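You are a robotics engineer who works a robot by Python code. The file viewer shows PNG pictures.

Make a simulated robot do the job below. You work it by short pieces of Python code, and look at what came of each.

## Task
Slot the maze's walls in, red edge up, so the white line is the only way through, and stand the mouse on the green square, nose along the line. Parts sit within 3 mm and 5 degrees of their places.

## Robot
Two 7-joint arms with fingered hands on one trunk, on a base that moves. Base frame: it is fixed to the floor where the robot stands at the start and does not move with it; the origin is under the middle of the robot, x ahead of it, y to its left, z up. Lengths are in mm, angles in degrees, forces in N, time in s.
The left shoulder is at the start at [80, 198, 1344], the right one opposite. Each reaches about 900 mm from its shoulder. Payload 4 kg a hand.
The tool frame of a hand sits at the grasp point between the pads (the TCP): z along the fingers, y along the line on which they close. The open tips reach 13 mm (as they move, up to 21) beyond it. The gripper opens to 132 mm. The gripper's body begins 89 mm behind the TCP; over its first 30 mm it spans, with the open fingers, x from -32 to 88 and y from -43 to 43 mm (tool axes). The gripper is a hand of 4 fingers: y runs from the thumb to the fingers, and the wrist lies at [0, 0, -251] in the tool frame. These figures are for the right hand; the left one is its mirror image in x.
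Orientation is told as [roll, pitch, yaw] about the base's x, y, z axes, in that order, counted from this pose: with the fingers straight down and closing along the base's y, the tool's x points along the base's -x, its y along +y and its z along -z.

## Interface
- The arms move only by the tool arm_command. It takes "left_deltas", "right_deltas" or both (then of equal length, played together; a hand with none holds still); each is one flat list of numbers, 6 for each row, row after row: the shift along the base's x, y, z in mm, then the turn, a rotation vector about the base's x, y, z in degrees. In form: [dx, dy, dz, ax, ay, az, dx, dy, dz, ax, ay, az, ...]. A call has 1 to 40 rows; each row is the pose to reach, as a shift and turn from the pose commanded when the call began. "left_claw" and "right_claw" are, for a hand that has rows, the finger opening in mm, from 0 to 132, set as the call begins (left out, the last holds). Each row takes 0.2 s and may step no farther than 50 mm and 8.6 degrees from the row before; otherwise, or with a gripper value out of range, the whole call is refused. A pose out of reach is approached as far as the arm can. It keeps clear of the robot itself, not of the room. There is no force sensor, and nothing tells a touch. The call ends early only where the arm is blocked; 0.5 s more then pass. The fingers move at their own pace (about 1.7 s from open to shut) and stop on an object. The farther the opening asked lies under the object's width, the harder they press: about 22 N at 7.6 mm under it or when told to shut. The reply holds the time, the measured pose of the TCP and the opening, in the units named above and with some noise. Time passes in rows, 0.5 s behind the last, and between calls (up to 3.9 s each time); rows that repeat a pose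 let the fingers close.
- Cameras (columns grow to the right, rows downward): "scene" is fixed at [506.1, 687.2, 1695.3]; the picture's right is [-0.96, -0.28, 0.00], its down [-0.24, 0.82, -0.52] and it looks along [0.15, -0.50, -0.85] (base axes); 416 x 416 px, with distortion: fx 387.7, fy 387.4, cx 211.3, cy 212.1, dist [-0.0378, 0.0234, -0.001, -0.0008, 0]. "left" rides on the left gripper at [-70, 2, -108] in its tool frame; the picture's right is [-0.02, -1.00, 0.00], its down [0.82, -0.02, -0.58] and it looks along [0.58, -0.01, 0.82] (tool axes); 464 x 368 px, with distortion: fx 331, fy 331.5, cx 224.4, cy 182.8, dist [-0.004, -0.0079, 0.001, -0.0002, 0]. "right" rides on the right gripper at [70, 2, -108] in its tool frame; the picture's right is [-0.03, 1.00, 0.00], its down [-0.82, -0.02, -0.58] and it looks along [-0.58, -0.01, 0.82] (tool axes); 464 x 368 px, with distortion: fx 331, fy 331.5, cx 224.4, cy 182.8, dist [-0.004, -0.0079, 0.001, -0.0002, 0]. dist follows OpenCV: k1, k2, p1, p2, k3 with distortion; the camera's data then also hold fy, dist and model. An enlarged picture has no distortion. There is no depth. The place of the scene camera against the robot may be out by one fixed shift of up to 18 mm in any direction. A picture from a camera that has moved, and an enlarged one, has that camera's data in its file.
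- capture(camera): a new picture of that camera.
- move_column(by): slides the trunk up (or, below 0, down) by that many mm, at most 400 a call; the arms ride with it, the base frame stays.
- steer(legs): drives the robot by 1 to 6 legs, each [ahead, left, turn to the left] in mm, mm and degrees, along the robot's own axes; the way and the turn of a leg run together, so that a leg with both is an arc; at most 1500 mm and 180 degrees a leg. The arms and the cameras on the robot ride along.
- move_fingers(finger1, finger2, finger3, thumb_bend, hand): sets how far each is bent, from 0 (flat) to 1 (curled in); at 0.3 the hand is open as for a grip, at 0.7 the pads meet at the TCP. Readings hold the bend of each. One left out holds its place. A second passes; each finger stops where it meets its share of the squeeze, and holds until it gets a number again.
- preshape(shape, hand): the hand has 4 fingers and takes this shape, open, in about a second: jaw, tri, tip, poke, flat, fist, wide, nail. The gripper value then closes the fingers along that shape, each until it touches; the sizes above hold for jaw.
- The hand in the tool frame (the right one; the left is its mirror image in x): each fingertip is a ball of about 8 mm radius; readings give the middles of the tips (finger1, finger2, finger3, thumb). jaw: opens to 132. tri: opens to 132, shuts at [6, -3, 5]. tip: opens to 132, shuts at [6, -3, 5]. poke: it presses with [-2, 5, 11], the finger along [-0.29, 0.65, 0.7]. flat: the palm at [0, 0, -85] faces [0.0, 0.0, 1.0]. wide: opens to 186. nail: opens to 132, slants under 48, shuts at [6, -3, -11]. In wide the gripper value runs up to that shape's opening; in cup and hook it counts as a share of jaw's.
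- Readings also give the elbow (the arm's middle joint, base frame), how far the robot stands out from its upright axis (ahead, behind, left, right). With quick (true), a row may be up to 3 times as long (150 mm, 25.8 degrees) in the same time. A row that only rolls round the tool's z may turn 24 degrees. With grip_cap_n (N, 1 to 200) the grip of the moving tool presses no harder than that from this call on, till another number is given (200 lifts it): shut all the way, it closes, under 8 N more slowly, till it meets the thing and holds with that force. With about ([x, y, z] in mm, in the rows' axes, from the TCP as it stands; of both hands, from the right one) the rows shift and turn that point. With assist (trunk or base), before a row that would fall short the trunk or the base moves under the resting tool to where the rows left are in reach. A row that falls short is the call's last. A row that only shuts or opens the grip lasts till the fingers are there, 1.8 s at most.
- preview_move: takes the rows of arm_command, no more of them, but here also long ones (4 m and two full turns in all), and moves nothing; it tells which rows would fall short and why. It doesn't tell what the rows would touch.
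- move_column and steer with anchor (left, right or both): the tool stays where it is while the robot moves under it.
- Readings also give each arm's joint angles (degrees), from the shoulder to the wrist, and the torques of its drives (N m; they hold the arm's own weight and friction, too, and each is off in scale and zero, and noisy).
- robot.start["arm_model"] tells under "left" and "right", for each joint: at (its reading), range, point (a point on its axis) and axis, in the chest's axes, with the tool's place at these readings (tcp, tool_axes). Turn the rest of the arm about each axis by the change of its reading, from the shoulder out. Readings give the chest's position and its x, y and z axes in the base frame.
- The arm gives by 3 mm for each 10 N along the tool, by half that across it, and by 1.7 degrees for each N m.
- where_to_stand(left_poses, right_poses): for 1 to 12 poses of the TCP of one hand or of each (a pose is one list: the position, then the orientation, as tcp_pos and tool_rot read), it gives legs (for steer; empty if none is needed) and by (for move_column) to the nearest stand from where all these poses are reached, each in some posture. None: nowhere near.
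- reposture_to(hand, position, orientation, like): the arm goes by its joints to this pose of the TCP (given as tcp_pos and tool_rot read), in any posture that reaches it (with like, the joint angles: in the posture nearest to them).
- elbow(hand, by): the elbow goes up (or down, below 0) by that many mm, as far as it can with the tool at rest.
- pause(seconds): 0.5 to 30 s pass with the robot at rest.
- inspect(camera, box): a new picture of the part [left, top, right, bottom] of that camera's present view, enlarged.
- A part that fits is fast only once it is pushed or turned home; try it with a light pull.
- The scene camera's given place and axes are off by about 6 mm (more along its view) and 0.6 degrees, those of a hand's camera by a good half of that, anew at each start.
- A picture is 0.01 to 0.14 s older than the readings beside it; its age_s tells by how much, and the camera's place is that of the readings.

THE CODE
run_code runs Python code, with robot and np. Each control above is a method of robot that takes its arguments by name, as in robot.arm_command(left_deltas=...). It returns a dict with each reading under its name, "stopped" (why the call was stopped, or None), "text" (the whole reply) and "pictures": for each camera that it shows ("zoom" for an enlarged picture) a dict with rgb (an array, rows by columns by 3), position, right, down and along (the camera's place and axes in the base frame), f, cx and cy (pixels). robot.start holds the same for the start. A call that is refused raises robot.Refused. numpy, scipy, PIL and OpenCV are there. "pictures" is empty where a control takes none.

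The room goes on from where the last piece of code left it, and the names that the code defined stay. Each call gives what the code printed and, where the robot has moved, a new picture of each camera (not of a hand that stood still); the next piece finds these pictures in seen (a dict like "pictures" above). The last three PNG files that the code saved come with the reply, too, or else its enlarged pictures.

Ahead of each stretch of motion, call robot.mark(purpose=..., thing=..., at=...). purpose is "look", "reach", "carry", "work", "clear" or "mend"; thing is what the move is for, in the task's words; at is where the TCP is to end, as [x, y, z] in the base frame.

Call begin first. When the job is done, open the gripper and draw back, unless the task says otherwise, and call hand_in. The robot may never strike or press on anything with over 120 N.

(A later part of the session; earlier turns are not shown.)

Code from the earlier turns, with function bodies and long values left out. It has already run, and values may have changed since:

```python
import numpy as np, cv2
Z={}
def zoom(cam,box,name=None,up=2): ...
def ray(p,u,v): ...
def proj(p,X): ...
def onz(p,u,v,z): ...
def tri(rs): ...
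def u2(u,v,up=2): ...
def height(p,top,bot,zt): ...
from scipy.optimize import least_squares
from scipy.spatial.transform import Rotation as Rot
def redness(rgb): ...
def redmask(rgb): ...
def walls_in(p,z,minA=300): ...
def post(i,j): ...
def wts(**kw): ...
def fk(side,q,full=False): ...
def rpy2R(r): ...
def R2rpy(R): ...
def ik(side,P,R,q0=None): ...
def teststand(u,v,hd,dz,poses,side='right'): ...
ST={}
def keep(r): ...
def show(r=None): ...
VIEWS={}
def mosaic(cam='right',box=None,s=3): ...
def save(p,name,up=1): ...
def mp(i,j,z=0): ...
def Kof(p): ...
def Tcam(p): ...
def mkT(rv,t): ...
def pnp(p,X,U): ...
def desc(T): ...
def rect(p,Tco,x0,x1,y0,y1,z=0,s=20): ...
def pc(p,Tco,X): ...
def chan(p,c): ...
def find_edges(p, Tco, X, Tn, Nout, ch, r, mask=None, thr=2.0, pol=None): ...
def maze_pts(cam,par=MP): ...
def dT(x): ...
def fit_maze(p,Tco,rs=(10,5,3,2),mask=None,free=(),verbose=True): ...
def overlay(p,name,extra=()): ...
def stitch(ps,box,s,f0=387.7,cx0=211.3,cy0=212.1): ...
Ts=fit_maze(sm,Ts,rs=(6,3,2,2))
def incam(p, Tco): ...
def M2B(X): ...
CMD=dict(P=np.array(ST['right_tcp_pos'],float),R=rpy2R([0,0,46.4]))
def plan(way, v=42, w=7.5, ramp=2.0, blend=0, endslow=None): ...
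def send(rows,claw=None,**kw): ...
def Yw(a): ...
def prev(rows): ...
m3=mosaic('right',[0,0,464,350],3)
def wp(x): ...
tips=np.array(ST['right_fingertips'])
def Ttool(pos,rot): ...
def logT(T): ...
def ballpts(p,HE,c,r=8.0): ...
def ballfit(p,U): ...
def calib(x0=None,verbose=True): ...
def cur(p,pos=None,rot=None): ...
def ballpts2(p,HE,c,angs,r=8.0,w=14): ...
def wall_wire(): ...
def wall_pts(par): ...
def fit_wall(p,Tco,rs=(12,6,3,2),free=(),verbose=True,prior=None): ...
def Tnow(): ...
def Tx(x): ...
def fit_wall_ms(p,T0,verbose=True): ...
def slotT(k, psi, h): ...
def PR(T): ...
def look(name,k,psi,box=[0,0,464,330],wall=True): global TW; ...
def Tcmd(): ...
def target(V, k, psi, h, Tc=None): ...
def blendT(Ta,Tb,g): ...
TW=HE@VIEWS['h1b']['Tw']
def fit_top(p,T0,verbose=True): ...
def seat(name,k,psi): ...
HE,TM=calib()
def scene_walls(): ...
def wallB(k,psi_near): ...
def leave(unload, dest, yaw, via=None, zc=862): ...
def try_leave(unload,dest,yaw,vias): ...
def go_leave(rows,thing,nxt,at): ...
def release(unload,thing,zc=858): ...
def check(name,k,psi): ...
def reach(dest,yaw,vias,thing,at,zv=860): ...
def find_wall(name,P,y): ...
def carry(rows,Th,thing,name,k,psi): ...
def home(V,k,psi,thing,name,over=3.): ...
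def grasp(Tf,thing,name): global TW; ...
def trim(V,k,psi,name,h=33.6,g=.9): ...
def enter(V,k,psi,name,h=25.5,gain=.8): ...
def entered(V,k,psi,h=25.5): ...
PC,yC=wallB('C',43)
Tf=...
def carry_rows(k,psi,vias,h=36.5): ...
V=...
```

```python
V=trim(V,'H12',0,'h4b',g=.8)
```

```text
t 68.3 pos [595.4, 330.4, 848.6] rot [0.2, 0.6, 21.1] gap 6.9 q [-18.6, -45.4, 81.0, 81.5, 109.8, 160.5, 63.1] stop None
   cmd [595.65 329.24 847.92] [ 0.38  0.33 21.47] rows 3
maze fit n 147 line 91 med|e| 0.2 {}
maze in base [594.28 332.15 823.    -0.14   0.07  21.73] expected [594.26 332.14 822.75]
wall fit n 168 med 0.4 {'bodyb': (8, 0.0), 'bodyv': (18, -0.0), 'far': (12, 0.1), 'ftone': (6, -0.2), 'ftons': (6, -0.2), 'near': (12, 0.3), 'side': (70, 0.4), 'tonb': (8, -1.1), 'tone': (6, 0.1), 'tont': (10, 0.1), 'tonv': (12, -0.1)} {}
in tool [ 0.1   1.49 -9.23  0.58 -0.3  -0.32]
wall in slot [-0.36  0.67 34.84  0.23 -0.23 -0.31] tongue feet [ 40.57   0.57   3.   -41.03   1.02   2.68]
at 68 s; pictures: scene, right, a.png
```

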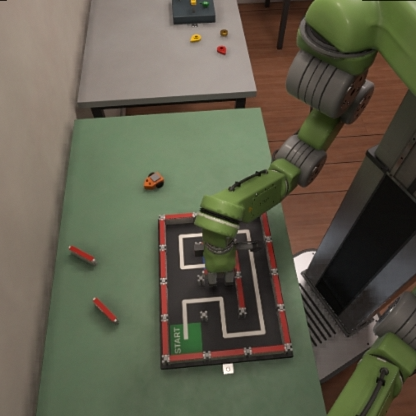

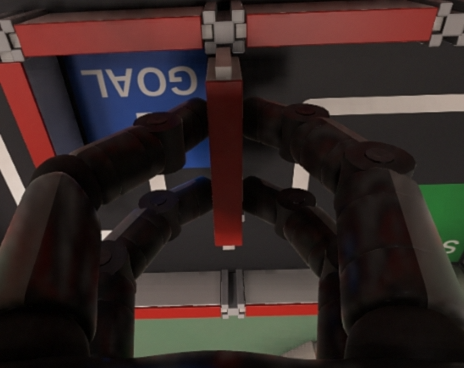

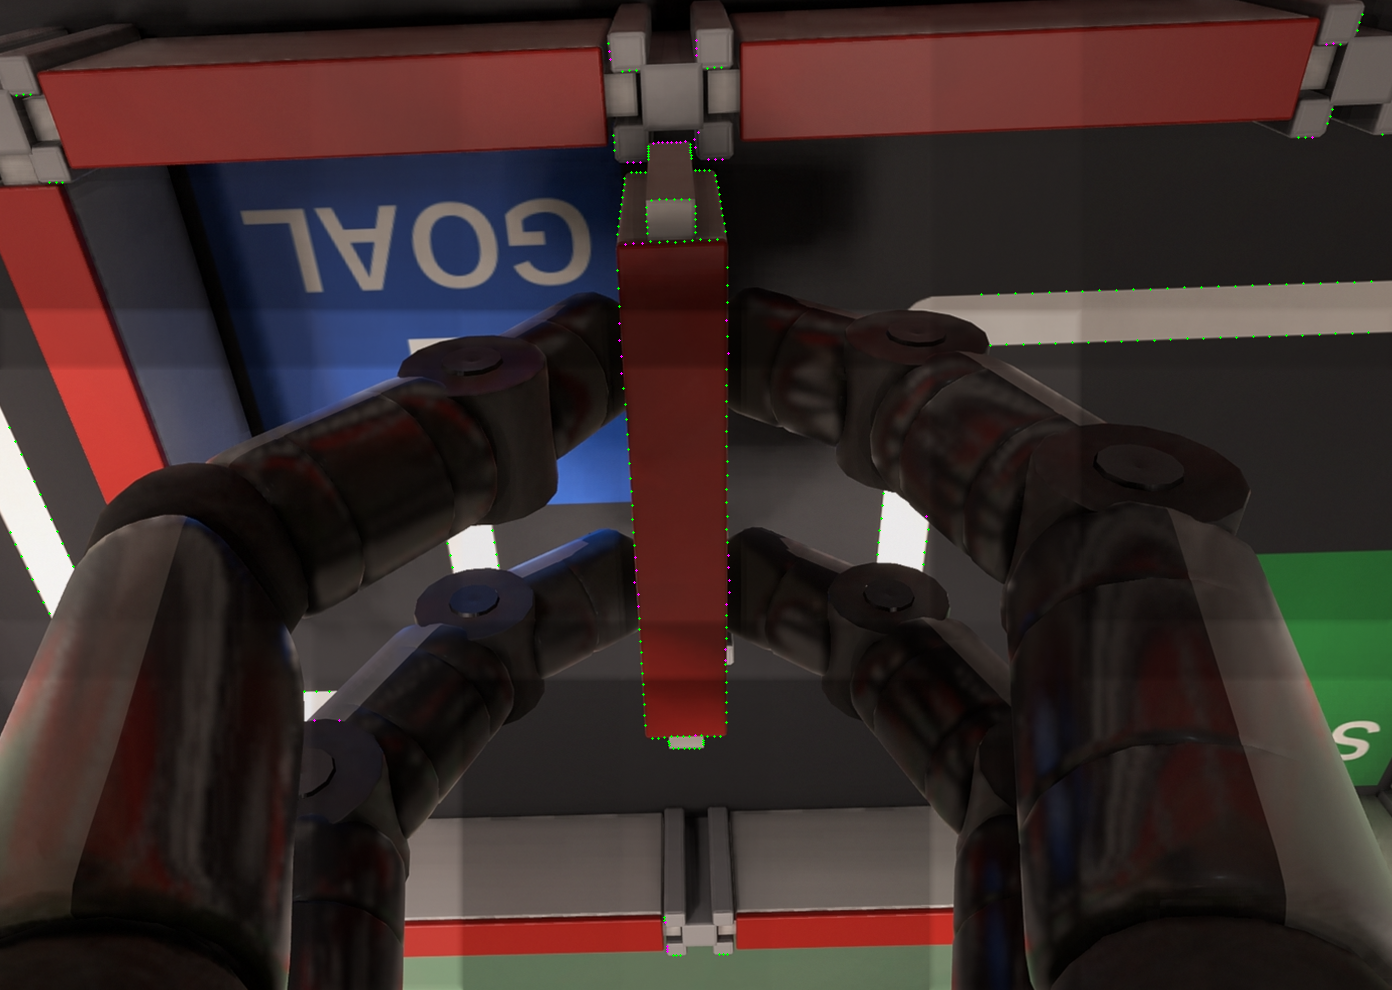

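```python
V=enter(V,'H12',0,'e4',gain=.7)
if entered(V,'H12',0): V=home(V,'H12',0,'fourth maze wall','s4')
```

```text
t 69.5 pos [595.7, 330.0, 839.4] rot [0.4, 0.1, 21.7] gap 6.6 q [-18.9, -43.7, 76.8, 83.8, 111.2, 158.5, 64.5] stop None
   cmd [595.26 329.61 838.59] [ 0.54  0.18 21.69] rows 5
dtorque [ 0.69  0.09 -0.77  0.27 -0.32 -0.3  -0.06]
maze fit n 122 line 78 med|e| 0.19 {}
slip in hand [-0.2   0.09 -0.33  0.   -0.   -0.05] wall in slot [-0.57  0.35 24.43  0.18  0.36  0.11]
t 71.1 pos [594.6, 331.5, 814.5] rot [0.4, 0.1, 21.7] gap 6.7 q [-19.0, -39.6, 67.9, 87.2, 115.0, 154.2, 68.4] stop None
   cmd [594.86 329.68 811.16] [ 0.54  0.18 21.69] rows 7
dtorque [-0.46 -0.19 -0.96 -1.19  0.29  0.35 -0.05]
maze fit n 105 line 54 med|e| 0.15 {}
slip in hand [ 0.18  0.08  0.21  0.   -0.   -0.26] wall in slot [-0.38 -0.21  0.15  0.    0.35 -0.01]
at 71 s; pictures: scene, right, a.png
```

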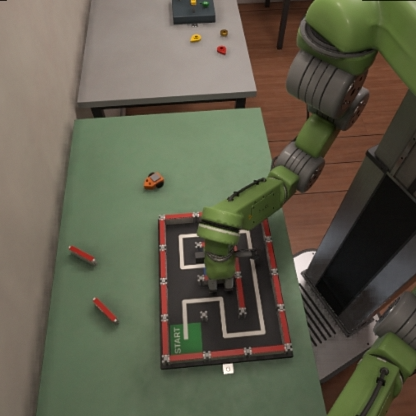

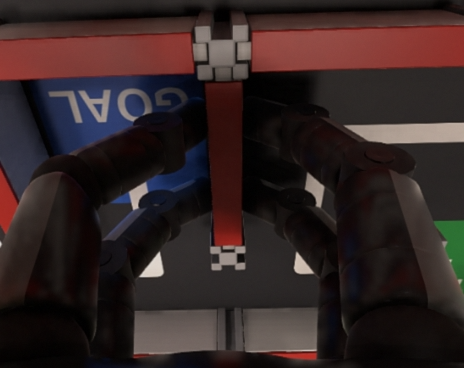

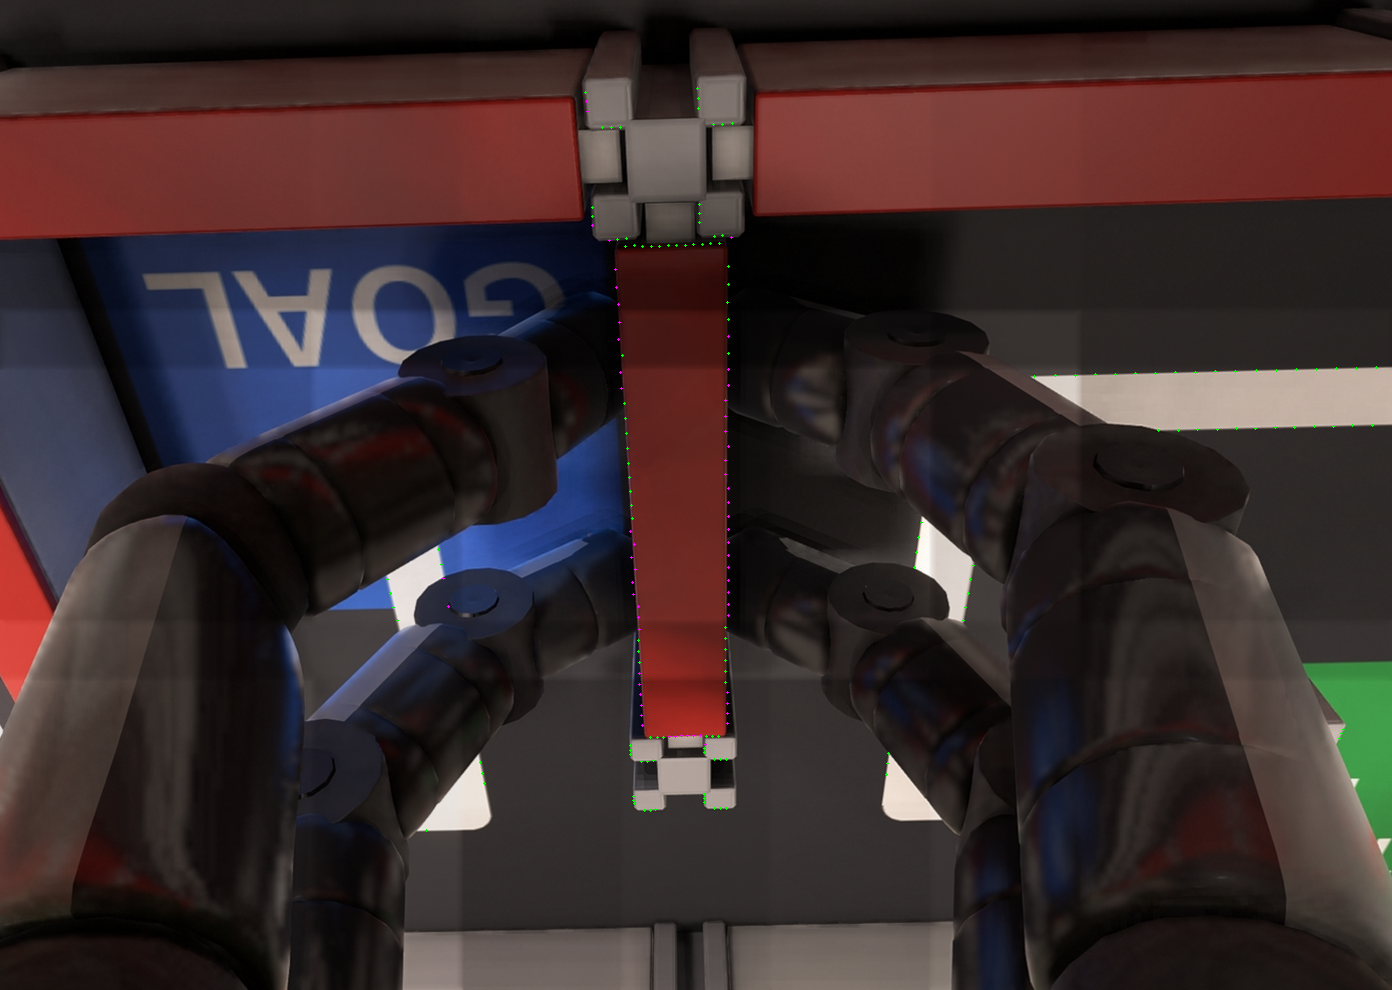

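```python
release(3,'fourth maze wall')
ws=scene_walls()
PE,yE=wallB('E',-12)
if reach(PE+[0,0,30],yE,[None,[780,370]],'fifth maze wall',PE-[0,0,7]): Tf=find_wall('f5',PE,yE)
```

```text
t 72.5 pos [595.2, 329.2, 858.2] rot [0.3, 0.1, 21.6] gap 29.9 q [-19.1, -47.0, 83.2, 81.1, 109.8, 160.0, 63.4] stop None
   cmd [594.86 329.68 858.  ] [ 0.54  0.18 21.69] rows 5
[ 477.9  -277.79] 146.7 [73.12 12.18] [948.96 368.7  810.55]
[ 411.31 -125.71] 132.9 [73.06 12.16] [830.65 485.17 810.55]
every row is in reach
t 75.8 pos [950.8, 366.8, 841.0] rot [0.3, 0.1, -11.6] gap 29.9 q [13.7, 34.4, 28.5, 42.5, 131.2, 133.0, 85.3] stop None
   cmd [948.96 368.7  840.55] [  0.     0.   -11.46] rows 11
wall fit n 164 med 0.14 {'bodyb': (8, 0.1), 'bodyv': (18, 0.1), 'far': (12, 0.1), 'ftone': (6, -0.5), 'ftons': (2, -0.5), 'near': (12, -0.0), 'side': (70, 0.1), 'tonb': (8, -0.2), 'tone': (6, 0.2), 'tont': (10, 0.2), 'tonv': (12, -0.1)} {}
wall in tool [ 0.86  0.02 30.84  0.21  0.17 -0.13] base [949.95 367.16 810.16  -0.09  -0.27 168.53] by cmd [948.12 368.89 809.7    0.21  -0.17 168.66]
at 76 s; pictures: scene, right, b.png
```

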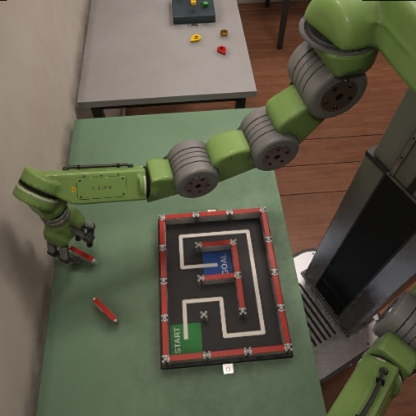

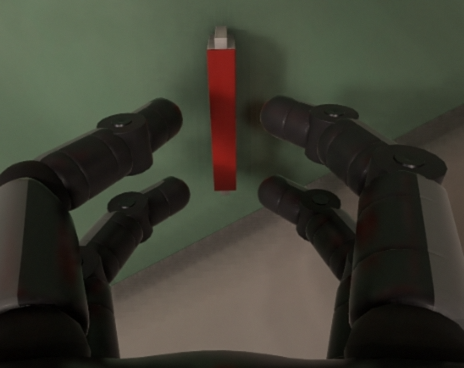

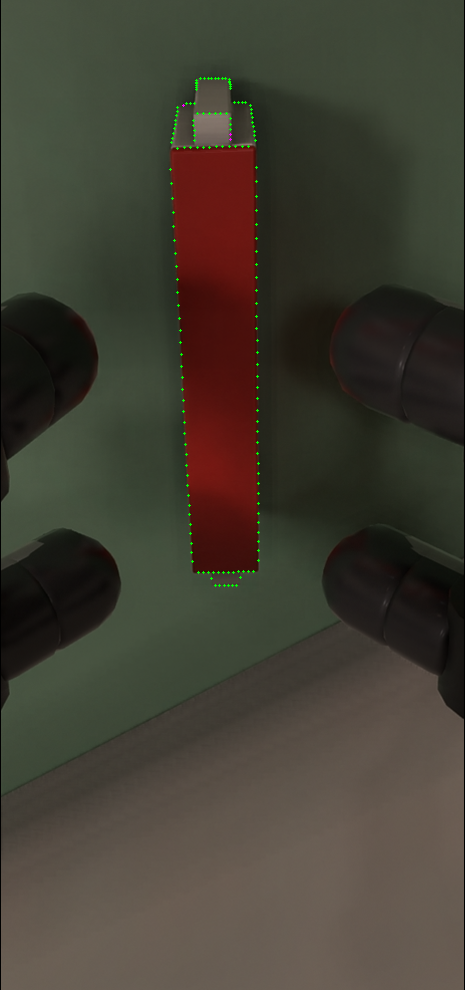

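```python
if grasp(Tf,'fifth maze wall','g5'):
    rows,Th=carry_rows('H02',0,[None,[810,390]])
    if rows is not None: V=carry(rows,Th,'fifth maze wall','h5','H02',0)
```

```text
t 77.3 pos [949.2, 370.2, 802.3] rot [0.0, 0.2, -11.5] gap 29.9 q [13.4, 35.6, 22.1, 42.7, 136.3, 125.0, 90.6] stop None
   cmd [949.03 368.02 802.13] [  0.     0.   -11.34] rows 5
t 78.6 pos [949.3, 370.3, 802.6] rot [0.0, 0.2, -11.5] gap 7.7 q [13.4, 35.6, 22.1, 42.7, 136.3, 125.0, 90.6] stop None
   cmd [949.03 368.02 802.13] [  0.     0.   -11.34] rows 1
wall fit n 162 med 0.31 {'bodyb': (7, 0.3), 'bodyv': (18, 0.1), 'far': (12, 0.1), 'ftone': (6, -1.1), 'ftons': (1, 0.2), 'near': (12, 0.1), 'side': (70, 0.3), 'tonb': (8, -0.7), 'tone': (6, -0.3), 'tont': (10, 0.1), 'tonv': (12, -0.3)} {}
in tool [-1.19  0.38 -8.89  0.1   0.3  -3.06]
at 79 s; pictures: scene, right, b.png
```

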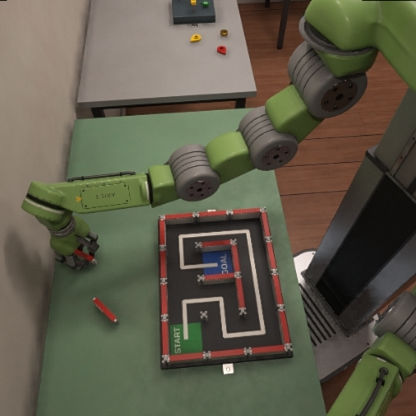

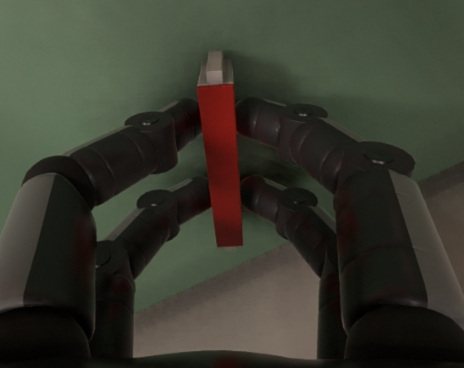

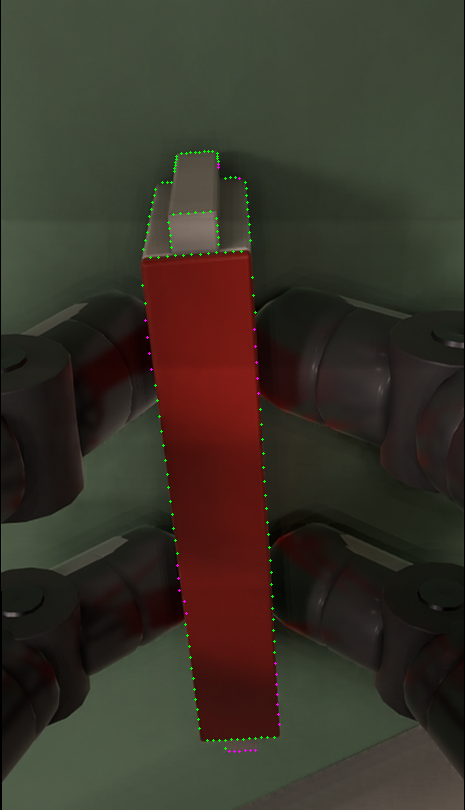

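```python
rows,Th=carry_rows('H02',0,[None,[810,390]])
if rows is not None: V=carry(rows,Th,'fifth maze wall','h5','H02',0)
```

```text
every row is in reach
via None
t 81.8 pos [675.7, 367.0, 849.5] rot [0.4, -0.2, 18.5] gap 7.7 q [-10.1, -25.3, 73.2, 69.6, 109.4, 160.1, 57.2] stop None
   cmd [676.86 364.86 850.35] [ 0.12 -0.3  18.74] rows 13
maze fit n 208 line 158 med|e| 0.11 {}
maze in base [678.09 365.57 822.28   0.05   0.19  21.73] expected [677.83 365.56 822.75]
wall fit n 166 med 0.44 {'bodyb': (7, 0.6), 'bodyv': (18, 0.1), 'far': (12, -0.1), 'ftone': (6, 0.4), 'ftons': (6, 0.6), 'near': (12, 0.1), 'side': (70, 0.3), 'tonb': (7, -0.7), 'tone': (6, -0.0), 'tont': (10, -0.1), 'tonv': (12, -0.2)} {}
in tool [-0.93  0.55 -9.91  0.05 -0.52 -1.89]
wall in slot [ 0.89 -2.67 37.13 -0.3   0.92 -1.35] tongue feet [ 41.15  -3.78   4.48 -40.41  -1.87   5.8 ]
at 82 s; pictures: scene, right, a.png
```

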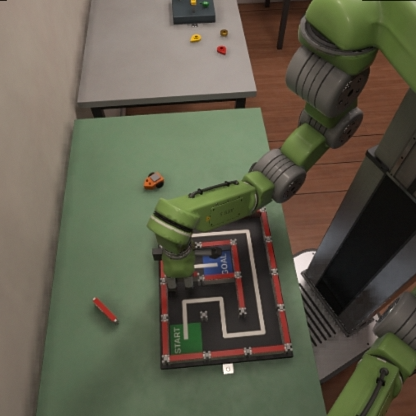

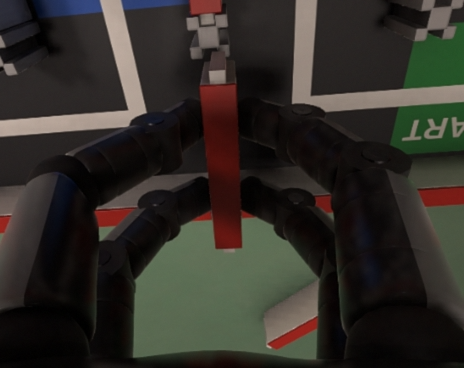

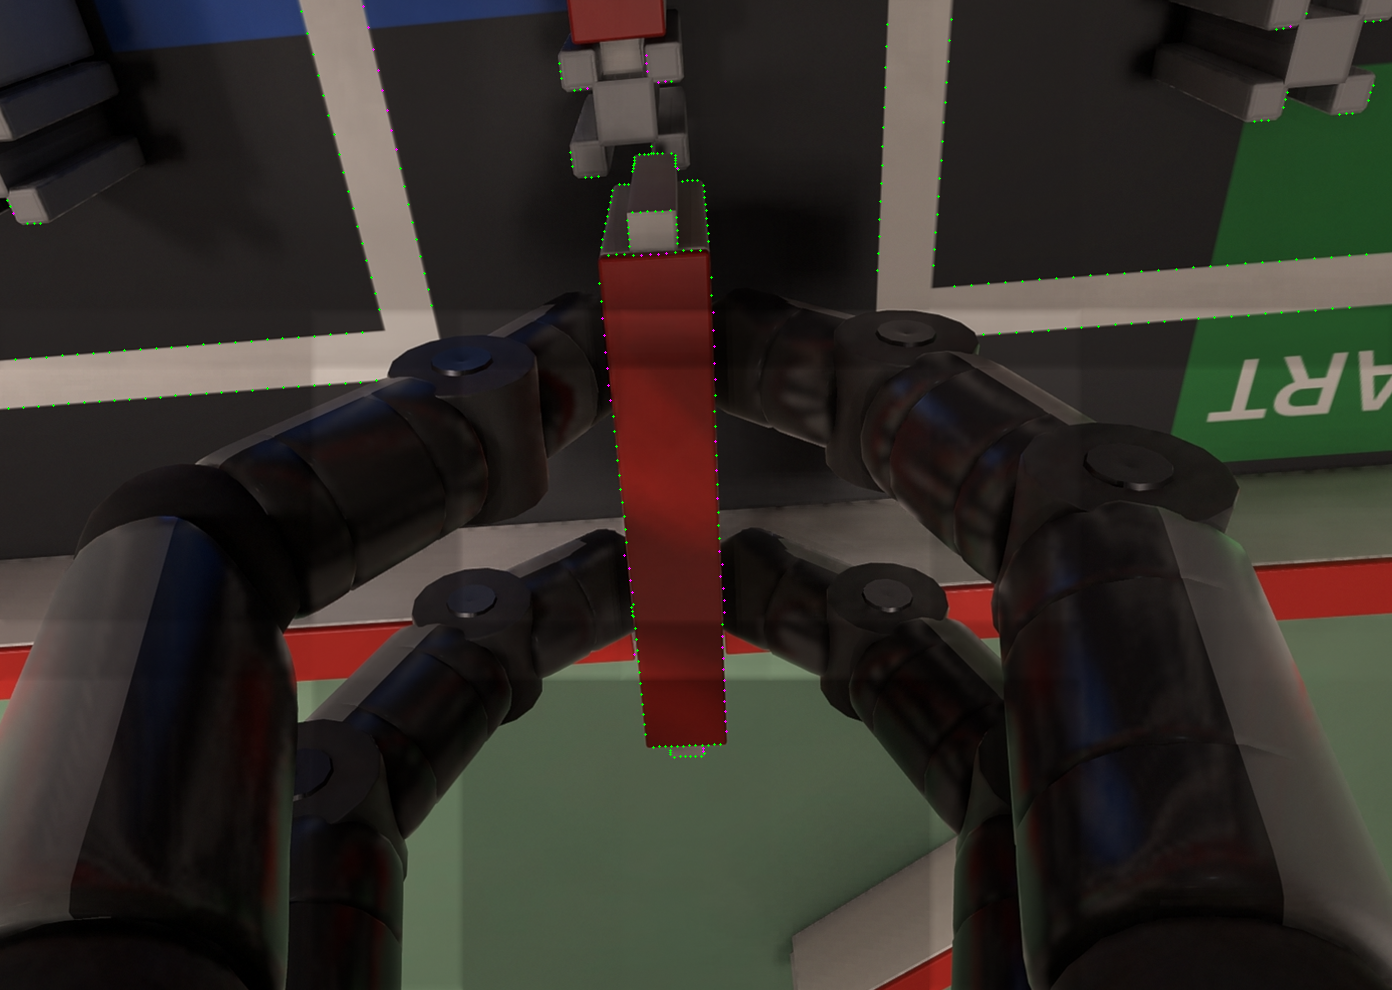

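```python
V=trim(V,'H02',0,'h5b',g=.8)
```

```text
t 82.9 pos [676.2, 363.4, 848.5] rot [-0.4, 0.5, 19.6] gap 7.7 q [-9.7, -26.4, 75.3, 66.8, 112.0, 157.2, 58.3] stop None
   cmd [678.23 363.04 846.82] [-0.14  0.43 19.81] rows 3
maze fit n 206 line 160 med|e| 0.13 {}
maze in base [677.36 365.54 824.25  -0.13   0.16  21.69] expected [677.83 365.56 822.75]
wall fit n 164 med 0.31 {'bodyb': (7, 1.4), 'bodyv': (18, 0.2), 'far': (12, -0.2), 'ftone': (6, 0.4), 'ftons': (5, 0.3), 'near': (12, 0.1), 'side': (68, 0.2), 'tonb': (8, -0.2), 'tone': (6, -0.0), 'tont': (10, -0.1), 'tonv': (12, -0.3)} {}
in tool [ -0.89   0.49 -10.01   0.    -0.42  -1.78]
wall in slot [ 0.97  1.12 34.24  0.26  0.07 -0.31] tongue feet [ 41.73   1.05   2.19 -39.87   1.49   2.29]
at 83 s; pictures: scene, right, a.png
```

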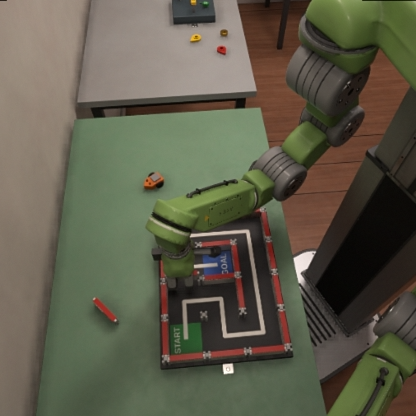

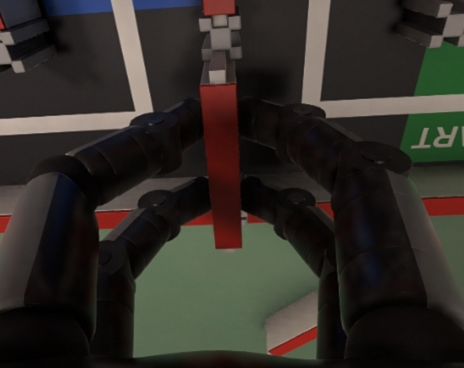

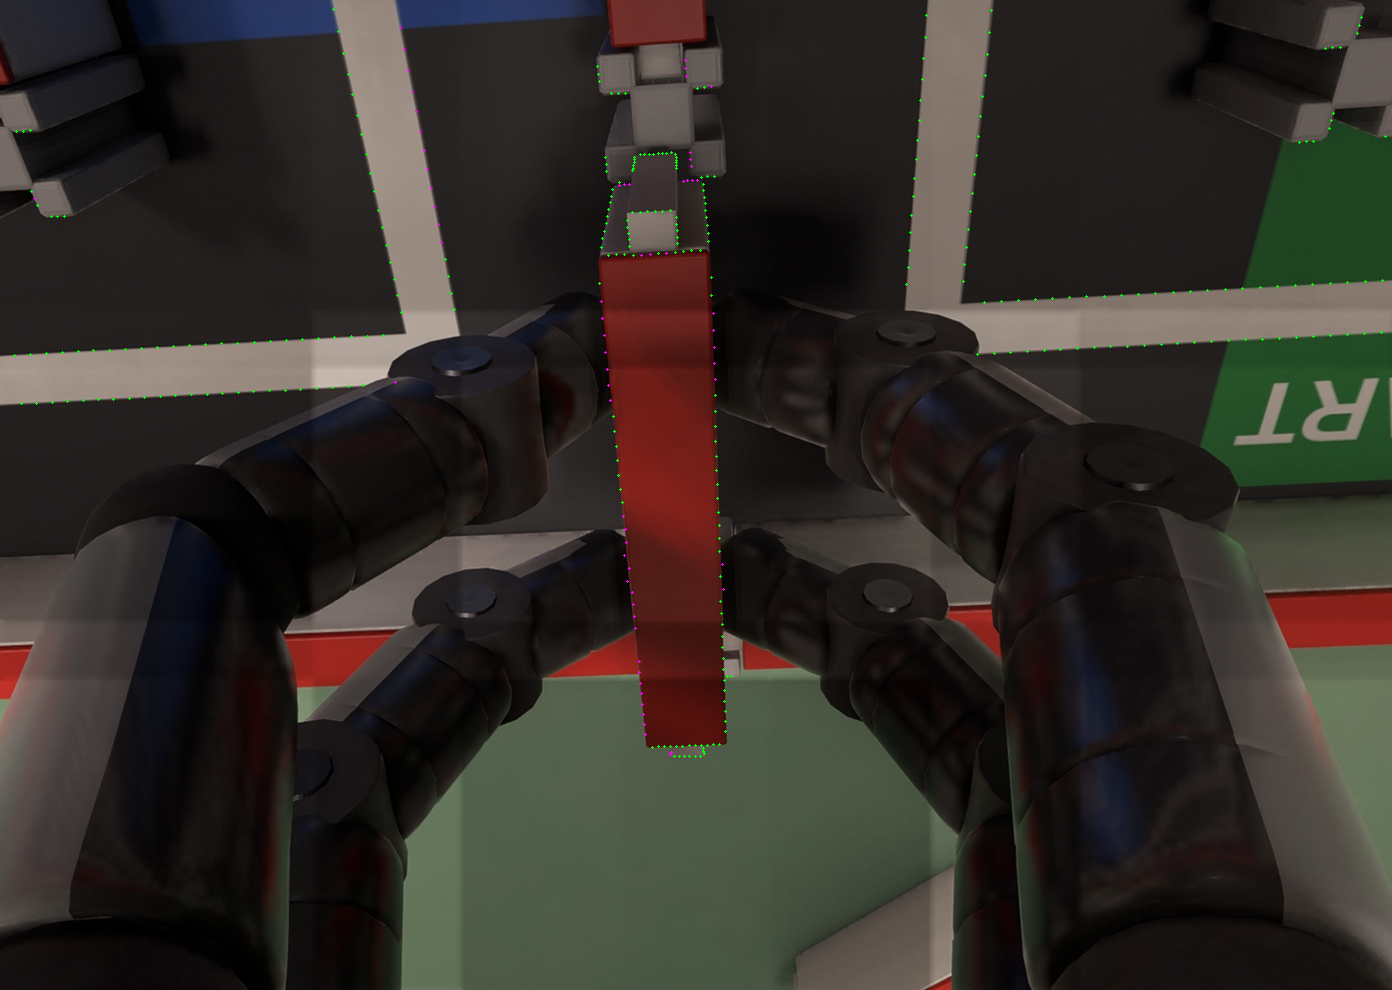

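```python
V=enter(V,'H02',0,'e5',gain=.75)
if entered(V,'H02',0): V=home(V,'H02',0,'fifth maze wall','s5')
```

```text
t 84.1 pos [678.0, 365.6, 838.1] rot [0.0, 0.6, 19.7] gap 8.2 q [-9.4, -25.0, 71.7, 68.5, 114.1, 155.4, 59.8] stop None
   cmd [678.57 364.12 838.08] [ 0.05  0.49 20.05] rows 5
dtorque [ 0.71  0.38  0.64  0.38 -0.14 -0.64  0.13]
maze fit n 190 line 152 med|e| 0.15 {}
slip in hand [-0.27 -0.12 -0.37  0.    0.    0.35] wall in slot [-0.96 -0.44 24.55 -0.25 -0.05  0.1 ]
t 85.7 pos [676.0, 364.4, 813.5] rot [0.2, 0.4, 19.7] gap 8.1 q [-9.5, -23.5, 64.8, 71.6, 119.7, 148.7, 65.5] stop None
   cmd [678.14 363.67 810.52] [ 0.05  0.49 20.05] rows 7
dtorque [-0.98 -1.47 -3.32 -2.36  0.51  0.54  0.03]
maze fit n 153 line 114 med|e| 0.1 {}
slip in hand [ 0.15 -0.01  0.26  0.   -0.    0.37] wall in slot [ 0.31 -0.28  0.26 -0.32  0.05  0.13]
at 86 s; pictures: scene, right, a.png
```

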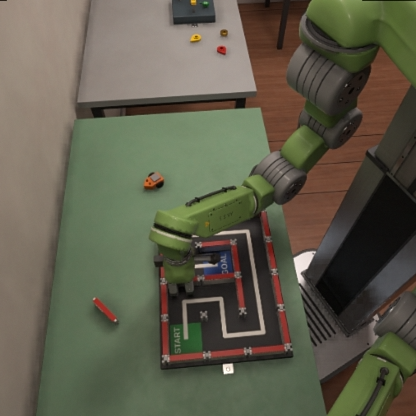

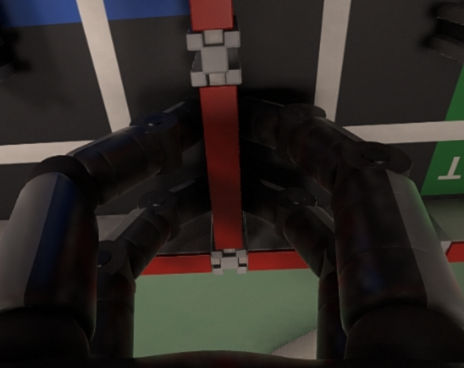

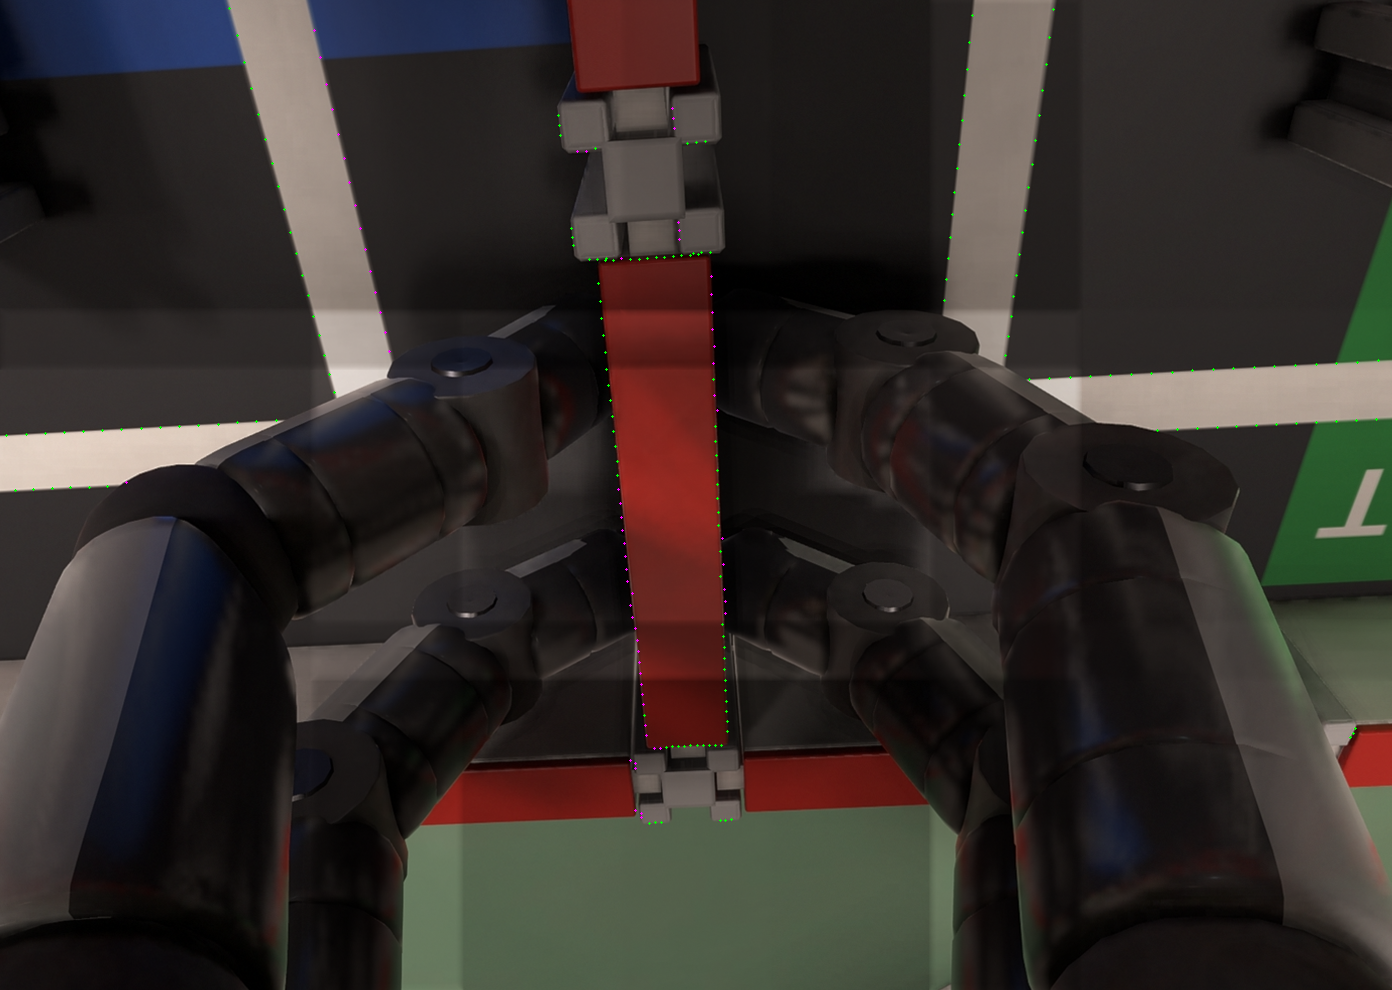

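```python
def camM(p,v): 
    return incam(p,np.linalg.inv(Ttool(v['pos'],v['rot'])@HE)@TM)
pa=incam(Z['z3'],Ts);pb=camM(Z['mo1'],VIEWS['m3'])
ob={'nose':((283,486),(182,705)),'fl':((305,404),(133,532)),'fr':((384,490),(455,679)),'bl':((440,321),(440,290)),'br':((518,403),(754,443)),
'a':((355,381),(277,562)),'b':((432,333),(450,422)),'c':((484,384),(664,517)),'brb':((525,444),(736,264)),'s1':((321,419),(226,630)),'s2':((355,456),(362,690))}
MO={}
for k,(u,v) in ob.items():
    X,e=tri([ray(pa,*u2(*u)),ray(pb,*u2(*v))]);MO[k]=X;print(k,X,np.round(e[0],2))
bk=(MO['bl']+MO['br'])/2;hd=MO['nose']-bk;hd[2]=0;hd/=np.linalg.norm(hd);lt=np.array([-hd[1],hd[0],0]);print('heading',np.degrees(np.arctan2(hd[1],hd[0])))
for k,X in MO.items(): print(k,np.array([(X-bk)@hd,(X-bk)@lt,X[2]+44.2]))
Tmo=mkT([0,0,np.arctan2(hd[1],hd[0])],np.r_[bk[:2],-44.2])
def mouse_wire(L=57.8,Ls=40,w=16.5,z0=3,z1=20,wx=17,wr=12,wy0=17.5,wy1=23.5):
    o=np.array([[0,w],[Ls,w],[L,0],[Ls,-w],[0,-w],[0,w]]);E=[np.c_[o,np.full(6,z0)],np.c_[o,np.full(6,z1)]]
    t=np.linspace(0,2*np.pi,40)
    for y in(wy0,wy1,-wy0,-wy1):E.append(np.c_[wx+wr*np.cos(t),np.full(40,y),wr+wr*np.sin(t)])
    return E
def drawm(p,T,E,up=2):
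    im=cv2.resize(np.clip(p['rgb']*1.5,0,255).astype(np.uint8),None,fx=up,fy=up,interpolation=cv2.INTER_CUBIC)
    for e in E:
        U=(proj(p,e@T[:3,:3].T+T[:3,3])+.5)*up-.5
        cv2.polylines(im,[(U*16).round().astype(np.int32)],False,(0,255,255),1,cv2.LINE_AA,4)
    return im
E=mouse_wire()
save(np.hstack([drawm(pa,Tmo,E)[42:790],drawm(pb,Tmo,E)]),'a')
```

```text
nose [ 321.59 -482.29  -22.65] 0.11
fl [ 316.44 -506.64  -23.01] 0.18
fr [ 297.44 -478.7   -22.3 ] 0.22
bl [ 282.72 -528.42  -22.4 ] 0.35
br [ 264.52 -501.83  -22.49] 0.01
a [ 303.28 -507.63  -16.65] 0.03
b [ 284.39 -520.41  -16.5 ] 0.03
c [ 272.06 -503.63  -16.27] 0.0
brb [ 264.41 -502.11  -39.89] 0.25
s1 [ 311.57 -498.    -18.16] 0.14
s2 [ 303.56 -486.22  -18.07] 0.0
heading 34.39349979931744
nose [58.13  0.   21.55]
fl [ 40.13 -17.19  21.19]
fr [40.23 16.6  21.9 ]
bl [ -0.   -16.11  21.8 ]
br [ 0.   16.11 21.71]
a [ 28.71 -10.57  27.55]
b [  5.9  -10.45  27.7 ]
c [ 5.21 10.37 27.93]
brb [-0.25 15.94  4.31]
s1 [40.99 -7.31 26.04]
s2 [41.03  6.93 26.13]
at 86 s; pictures: a.png
```

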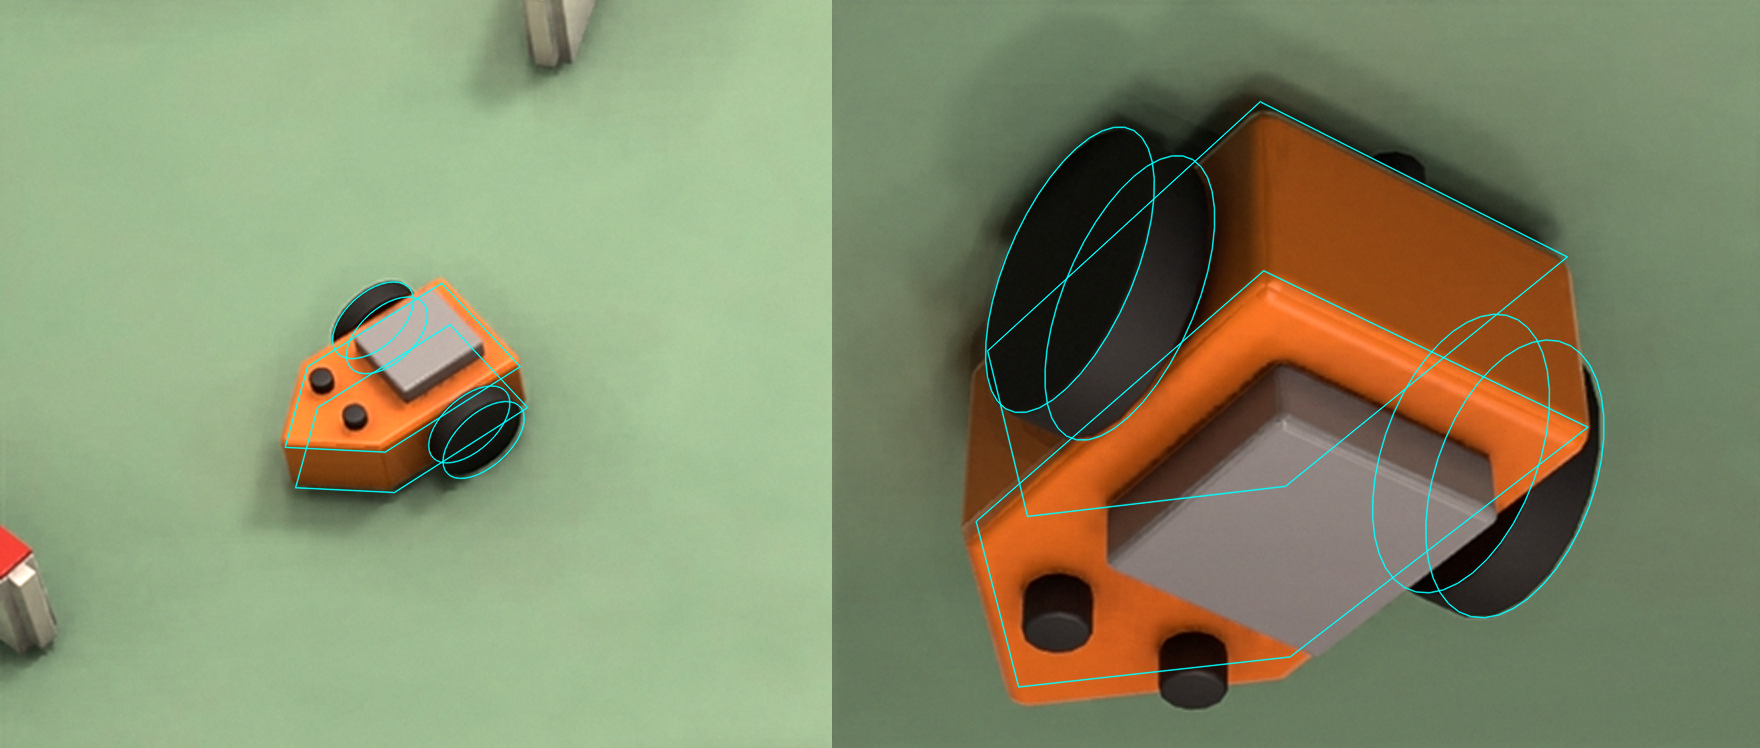

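```python
def knuckle(p,un,uf):
    Ti=np.linalg.inv(HE)
    f=lambda x:np.r_[pc(p,Ti,np.array([[18+x[0],x[1],x[2]]]))[0]-un,pc(p,Ti,np.array([[-18+x[0],x[1],x[2]]]))[0]-uf]
    s=least_squares(f,[10,40,-15]);return s.x,np.abs(s.fun).max().round(1)
print('gap40 R',knuckle(m3,(1043,338),(989,600)),'L',knuckle(m3,(327,366),(351,610)),'tips',tips[:,1:].ravel())
c1=VIEWS['c1']['pic'];print('gap30 R',knuckle(c1,(1003,334),(956,596)),'L',knuckle(c1,(362,363),(383,606)))
h=VIEWS['h2']['pic'];print('gap9.6 R',knuckle(h,(901,331),(875,592)),'L',knuckle(h,(452,361),(460,600)))
q=incam(m3,np.linalg.inv(HE))
def onx(p,u,v,x):
    o,d=ray(p,u,v);return o+d*(x-o[0])/d[0]
print('mid knuckle',onx(q,1270,482,30),'distal disc',onx(q,1119,350,27),onx(q,969,340,27))
# outline of distal link of near right finger projected on its mid plane
for uv in[(817,350),(875,285),(930,300),(975,320),(1130,368),(1230,436),(840,400),(890,422),(950,445)]:print(uv,onx(q,*uv,18)[1:])
```

```text
gap40 R (array([  8.84,  41.4 , -12.48]), np.float64(0.8)) L (array([  2.86, -42.6 ,  -3.64]), np.float64(18.8)) tips [ 27.2   5.5  27.6   4.7 -28.1   4.8 -27.9   4.8]
gap30 R (array([  9.14,  37.21, -11.9 ]), np.float64(0.5)) L (array([  3.07, -38.29,  -3.27]), np.float64(17.5))
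gap9.6 R (array([  9.23,  26.56, -10.79]), np.float64(2.2)) L (array([  2.49, -27.75,  -1.66]), np.float64(17.2))
mid knuckle [ 30.    47.43 -48.38] distal disc [ 27.    48.19 -16.45] [ 27.    33.31 -13.03]
(817, 350) [19.61  5.74]
(875, 285) [30.88 28.88]
(930, 300) [37.64 22.39]
(975, 320) [42.13 14.66]
(1130, 368) [57.03 -1.6 ]
(1230, 436) [ 61.16 -19.23]
(840, 400) [20.61 -8.74]
(890, 422) [ 25.44 -14.48]
(950, 445) [ 30.9  -20.03]
at 86 s; pictures: none, as the robot has not moved
```

```python
release(3,'fifth maze wall')
ws=scene_walls()
PF,yF=wallB('F',155)
if reach(PF+[0,0,30],yF,[[790,455],[780,430]],'sixth maze wall',PF-[0,0,7],zv=858): Tf=find_wall('f6',PF,yF)
```

```text
t 87.3 pos [678.0, 362.9, 858.5] rot [0.0, 0.6, 19.7] gap 31.0 q [-9.3, -28.1, 80.1, 63.5, 113.5, 155.9, 59.1] stop None
   cmd [678.14 363.67 858.  ] [ 0.05  0.49 20.05] rows 5
[ 411.32 -125.71] 132.9 [73.07 12.16] [830.66 485.17 810.55]
every row is in reach
t 91.6 pos [830.7, 483.5, 840.0] rot [0.2, -0.1, 154.5] gap 30.4 q [-3.5, 26.4, 54.1, 16.3, 139.3, 119.6, -55.4] stop None
   cmd [830.66 485.17 840.55] [  0.     0.   154.68] rows 20
wall fit n 168 med 0.1 {'bodyb': (8, 0.8), 'bodyv': (18, -0.1), 'far': (12, -0.0), 'ftone': (6, -0.0), 'ftons': (6, 0.3), 'near': (12, 0.0), 'side': (70, 0.1), 'tonb': (8, -0.1), 'tone': (6, -0.0), 'tont': (10, 0.0), 'tonv': (12, -0.2)} {}
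wall in tool [-1.31 -0.25 29.55  0.16  0.38 -0.19] base [829.53 484.22 810.45  -0.04  -0.28 -25.31] by cmd [829.58 485.96 811.     0.16  -0.38 -25.13]
at 92 s; pictures: scene, right, b.png
```

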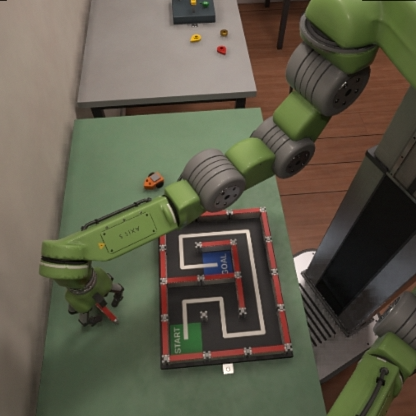

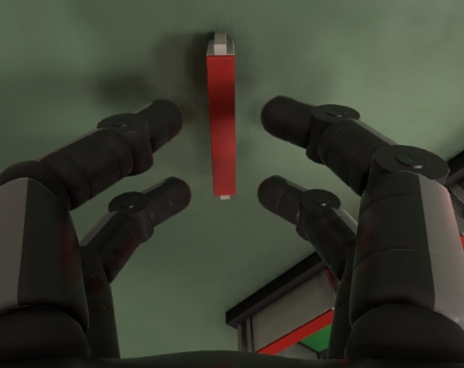

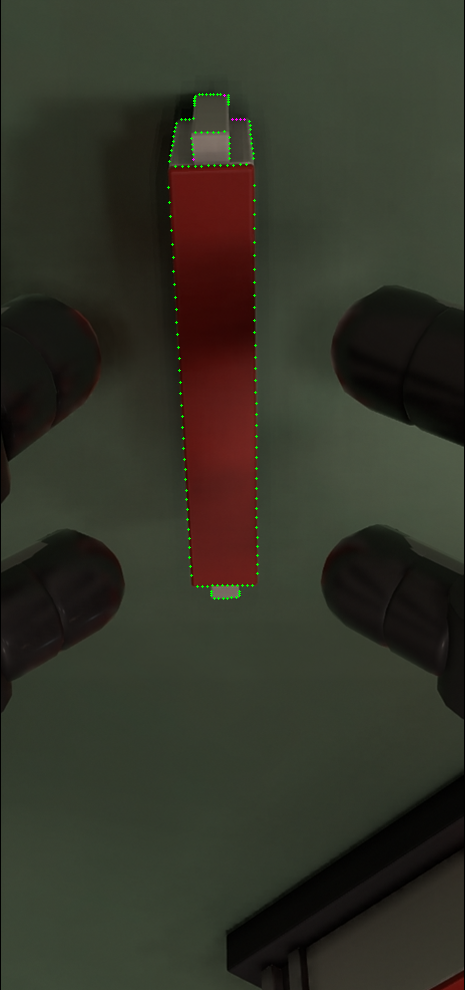

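```python
if grasp(Tf,'sixth maze wall','g6'):
    rows,Th=carry_rows('V13',90,[None])
    if rows is not None: V=carry(rows,Th,'sixth maze wall','h6','V13',90)
```

```text
t 93.1 pos [828.1, 484.4, 801.9] rot [0.2, 0.0, 154.4] gap 30.4 q [-3.8, 26.1, 48.4, 18.5, 142.5, 113.9, -51.9] stop None
   cmd [829.55 485.09 802.92] [  0.     0.   154.87] rows 5
t 94.7 pos [828.4, 484.5, 801.9] rot [0.2, 0.0, 154.4] gap 10.5 q [-3.8, 26.1, 48.4, 18.5, 142.5, 113.9, -51.9] stop None
   cmd [829.55 485.09 802.92] [  0.     0.   154.87] rows 1
wall fit n 167 med 0.37 {'bodyb': (7, 0.7), 'bodyv': (18, 0.1), 'far': (12, 0.2), 'ftone': (6, -0.4), 'ftons': (6, 0.3), 'near': (12, 0.2), 'side': (70, 0.2), 'tonb': (8, -0.4), 'tone': (6, -0.6), 'tont': (10, -0.0), 'tonv': (12, -0.4)} {}
in tool [  1.6    0.18 -10.52   0.6   -0.32  -2.54]
at 95 s; pictures: scene, right, b.png
```

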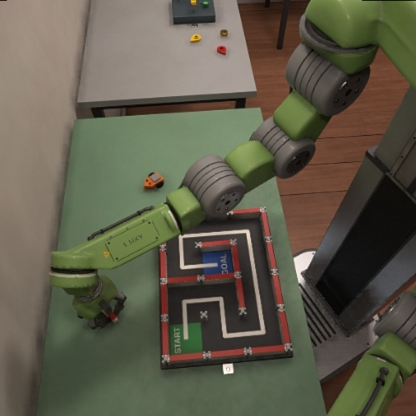

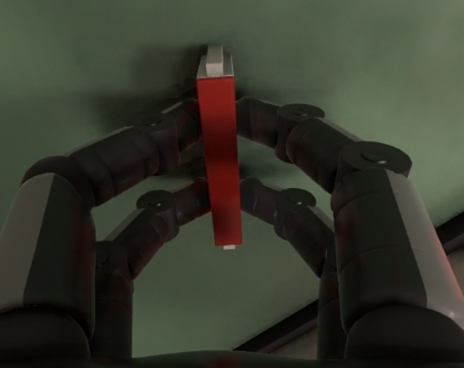

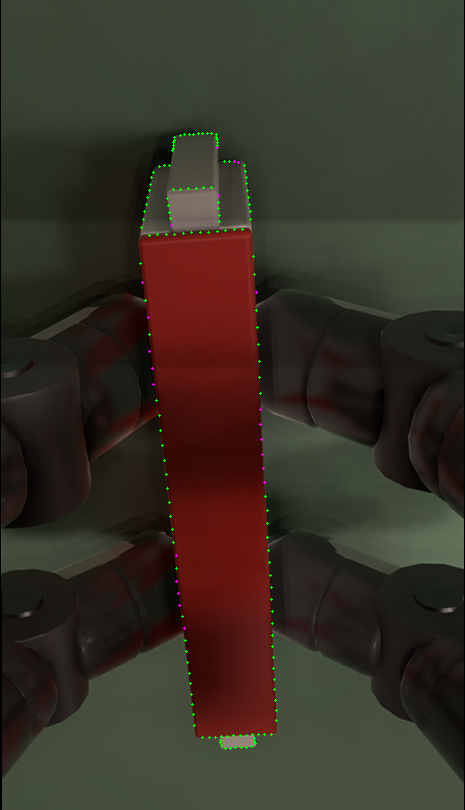

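```python
rows,Th=carry_rows('V13',90,[None])
if rows is not None: V=carry(rows,Th,'sixth maze wall','h6','V13',90)
```

```text
every row is in reach
via None
t 97.5 pos [585.2, 475.4, 847.6] rot [0.6, 0.5, 109.3] gap 10.4 q [-28.4, -12.0, 76.5, 45.3, 123.9, 143.2, -0.9] stop None
   cmd [585.47 475.67 848.71] [  0.58   0.35 109.27] rows 13
maze fit n 146 line 109 med|e| 0.1 {}
maze in base [585.81 474.41 821.43  -0.24   0.11  21.9 ] expected [585.9  474.19 822.75]
wall fit n 166 med 0.33 {'bodyb': (7, 0.2), 'bodyv': (18, 0.2), 'far': (12, 0.0), 'ftone': (6, -0.7), 'ftons': (5, 0.1), 'near': (12, 0.0), 'side': (70, 0.2), 'tonb': (8, -0.6), 'tone': (6, 0.8), 'tont': (10, 0.2), 'tonv': (12, -0.1)} {}
in tool [  1.54   0.21 -10.29   0.62  -0.41  -2.42]
wall in slot [ 0.45 -0.44 36.47  0.11  0.17 -0.19] tongue feet [ 41.15  -0.51   4.35 -40.45  -0.24   4.6 ]
at 98 s; pictures: scene, right, a.png
```

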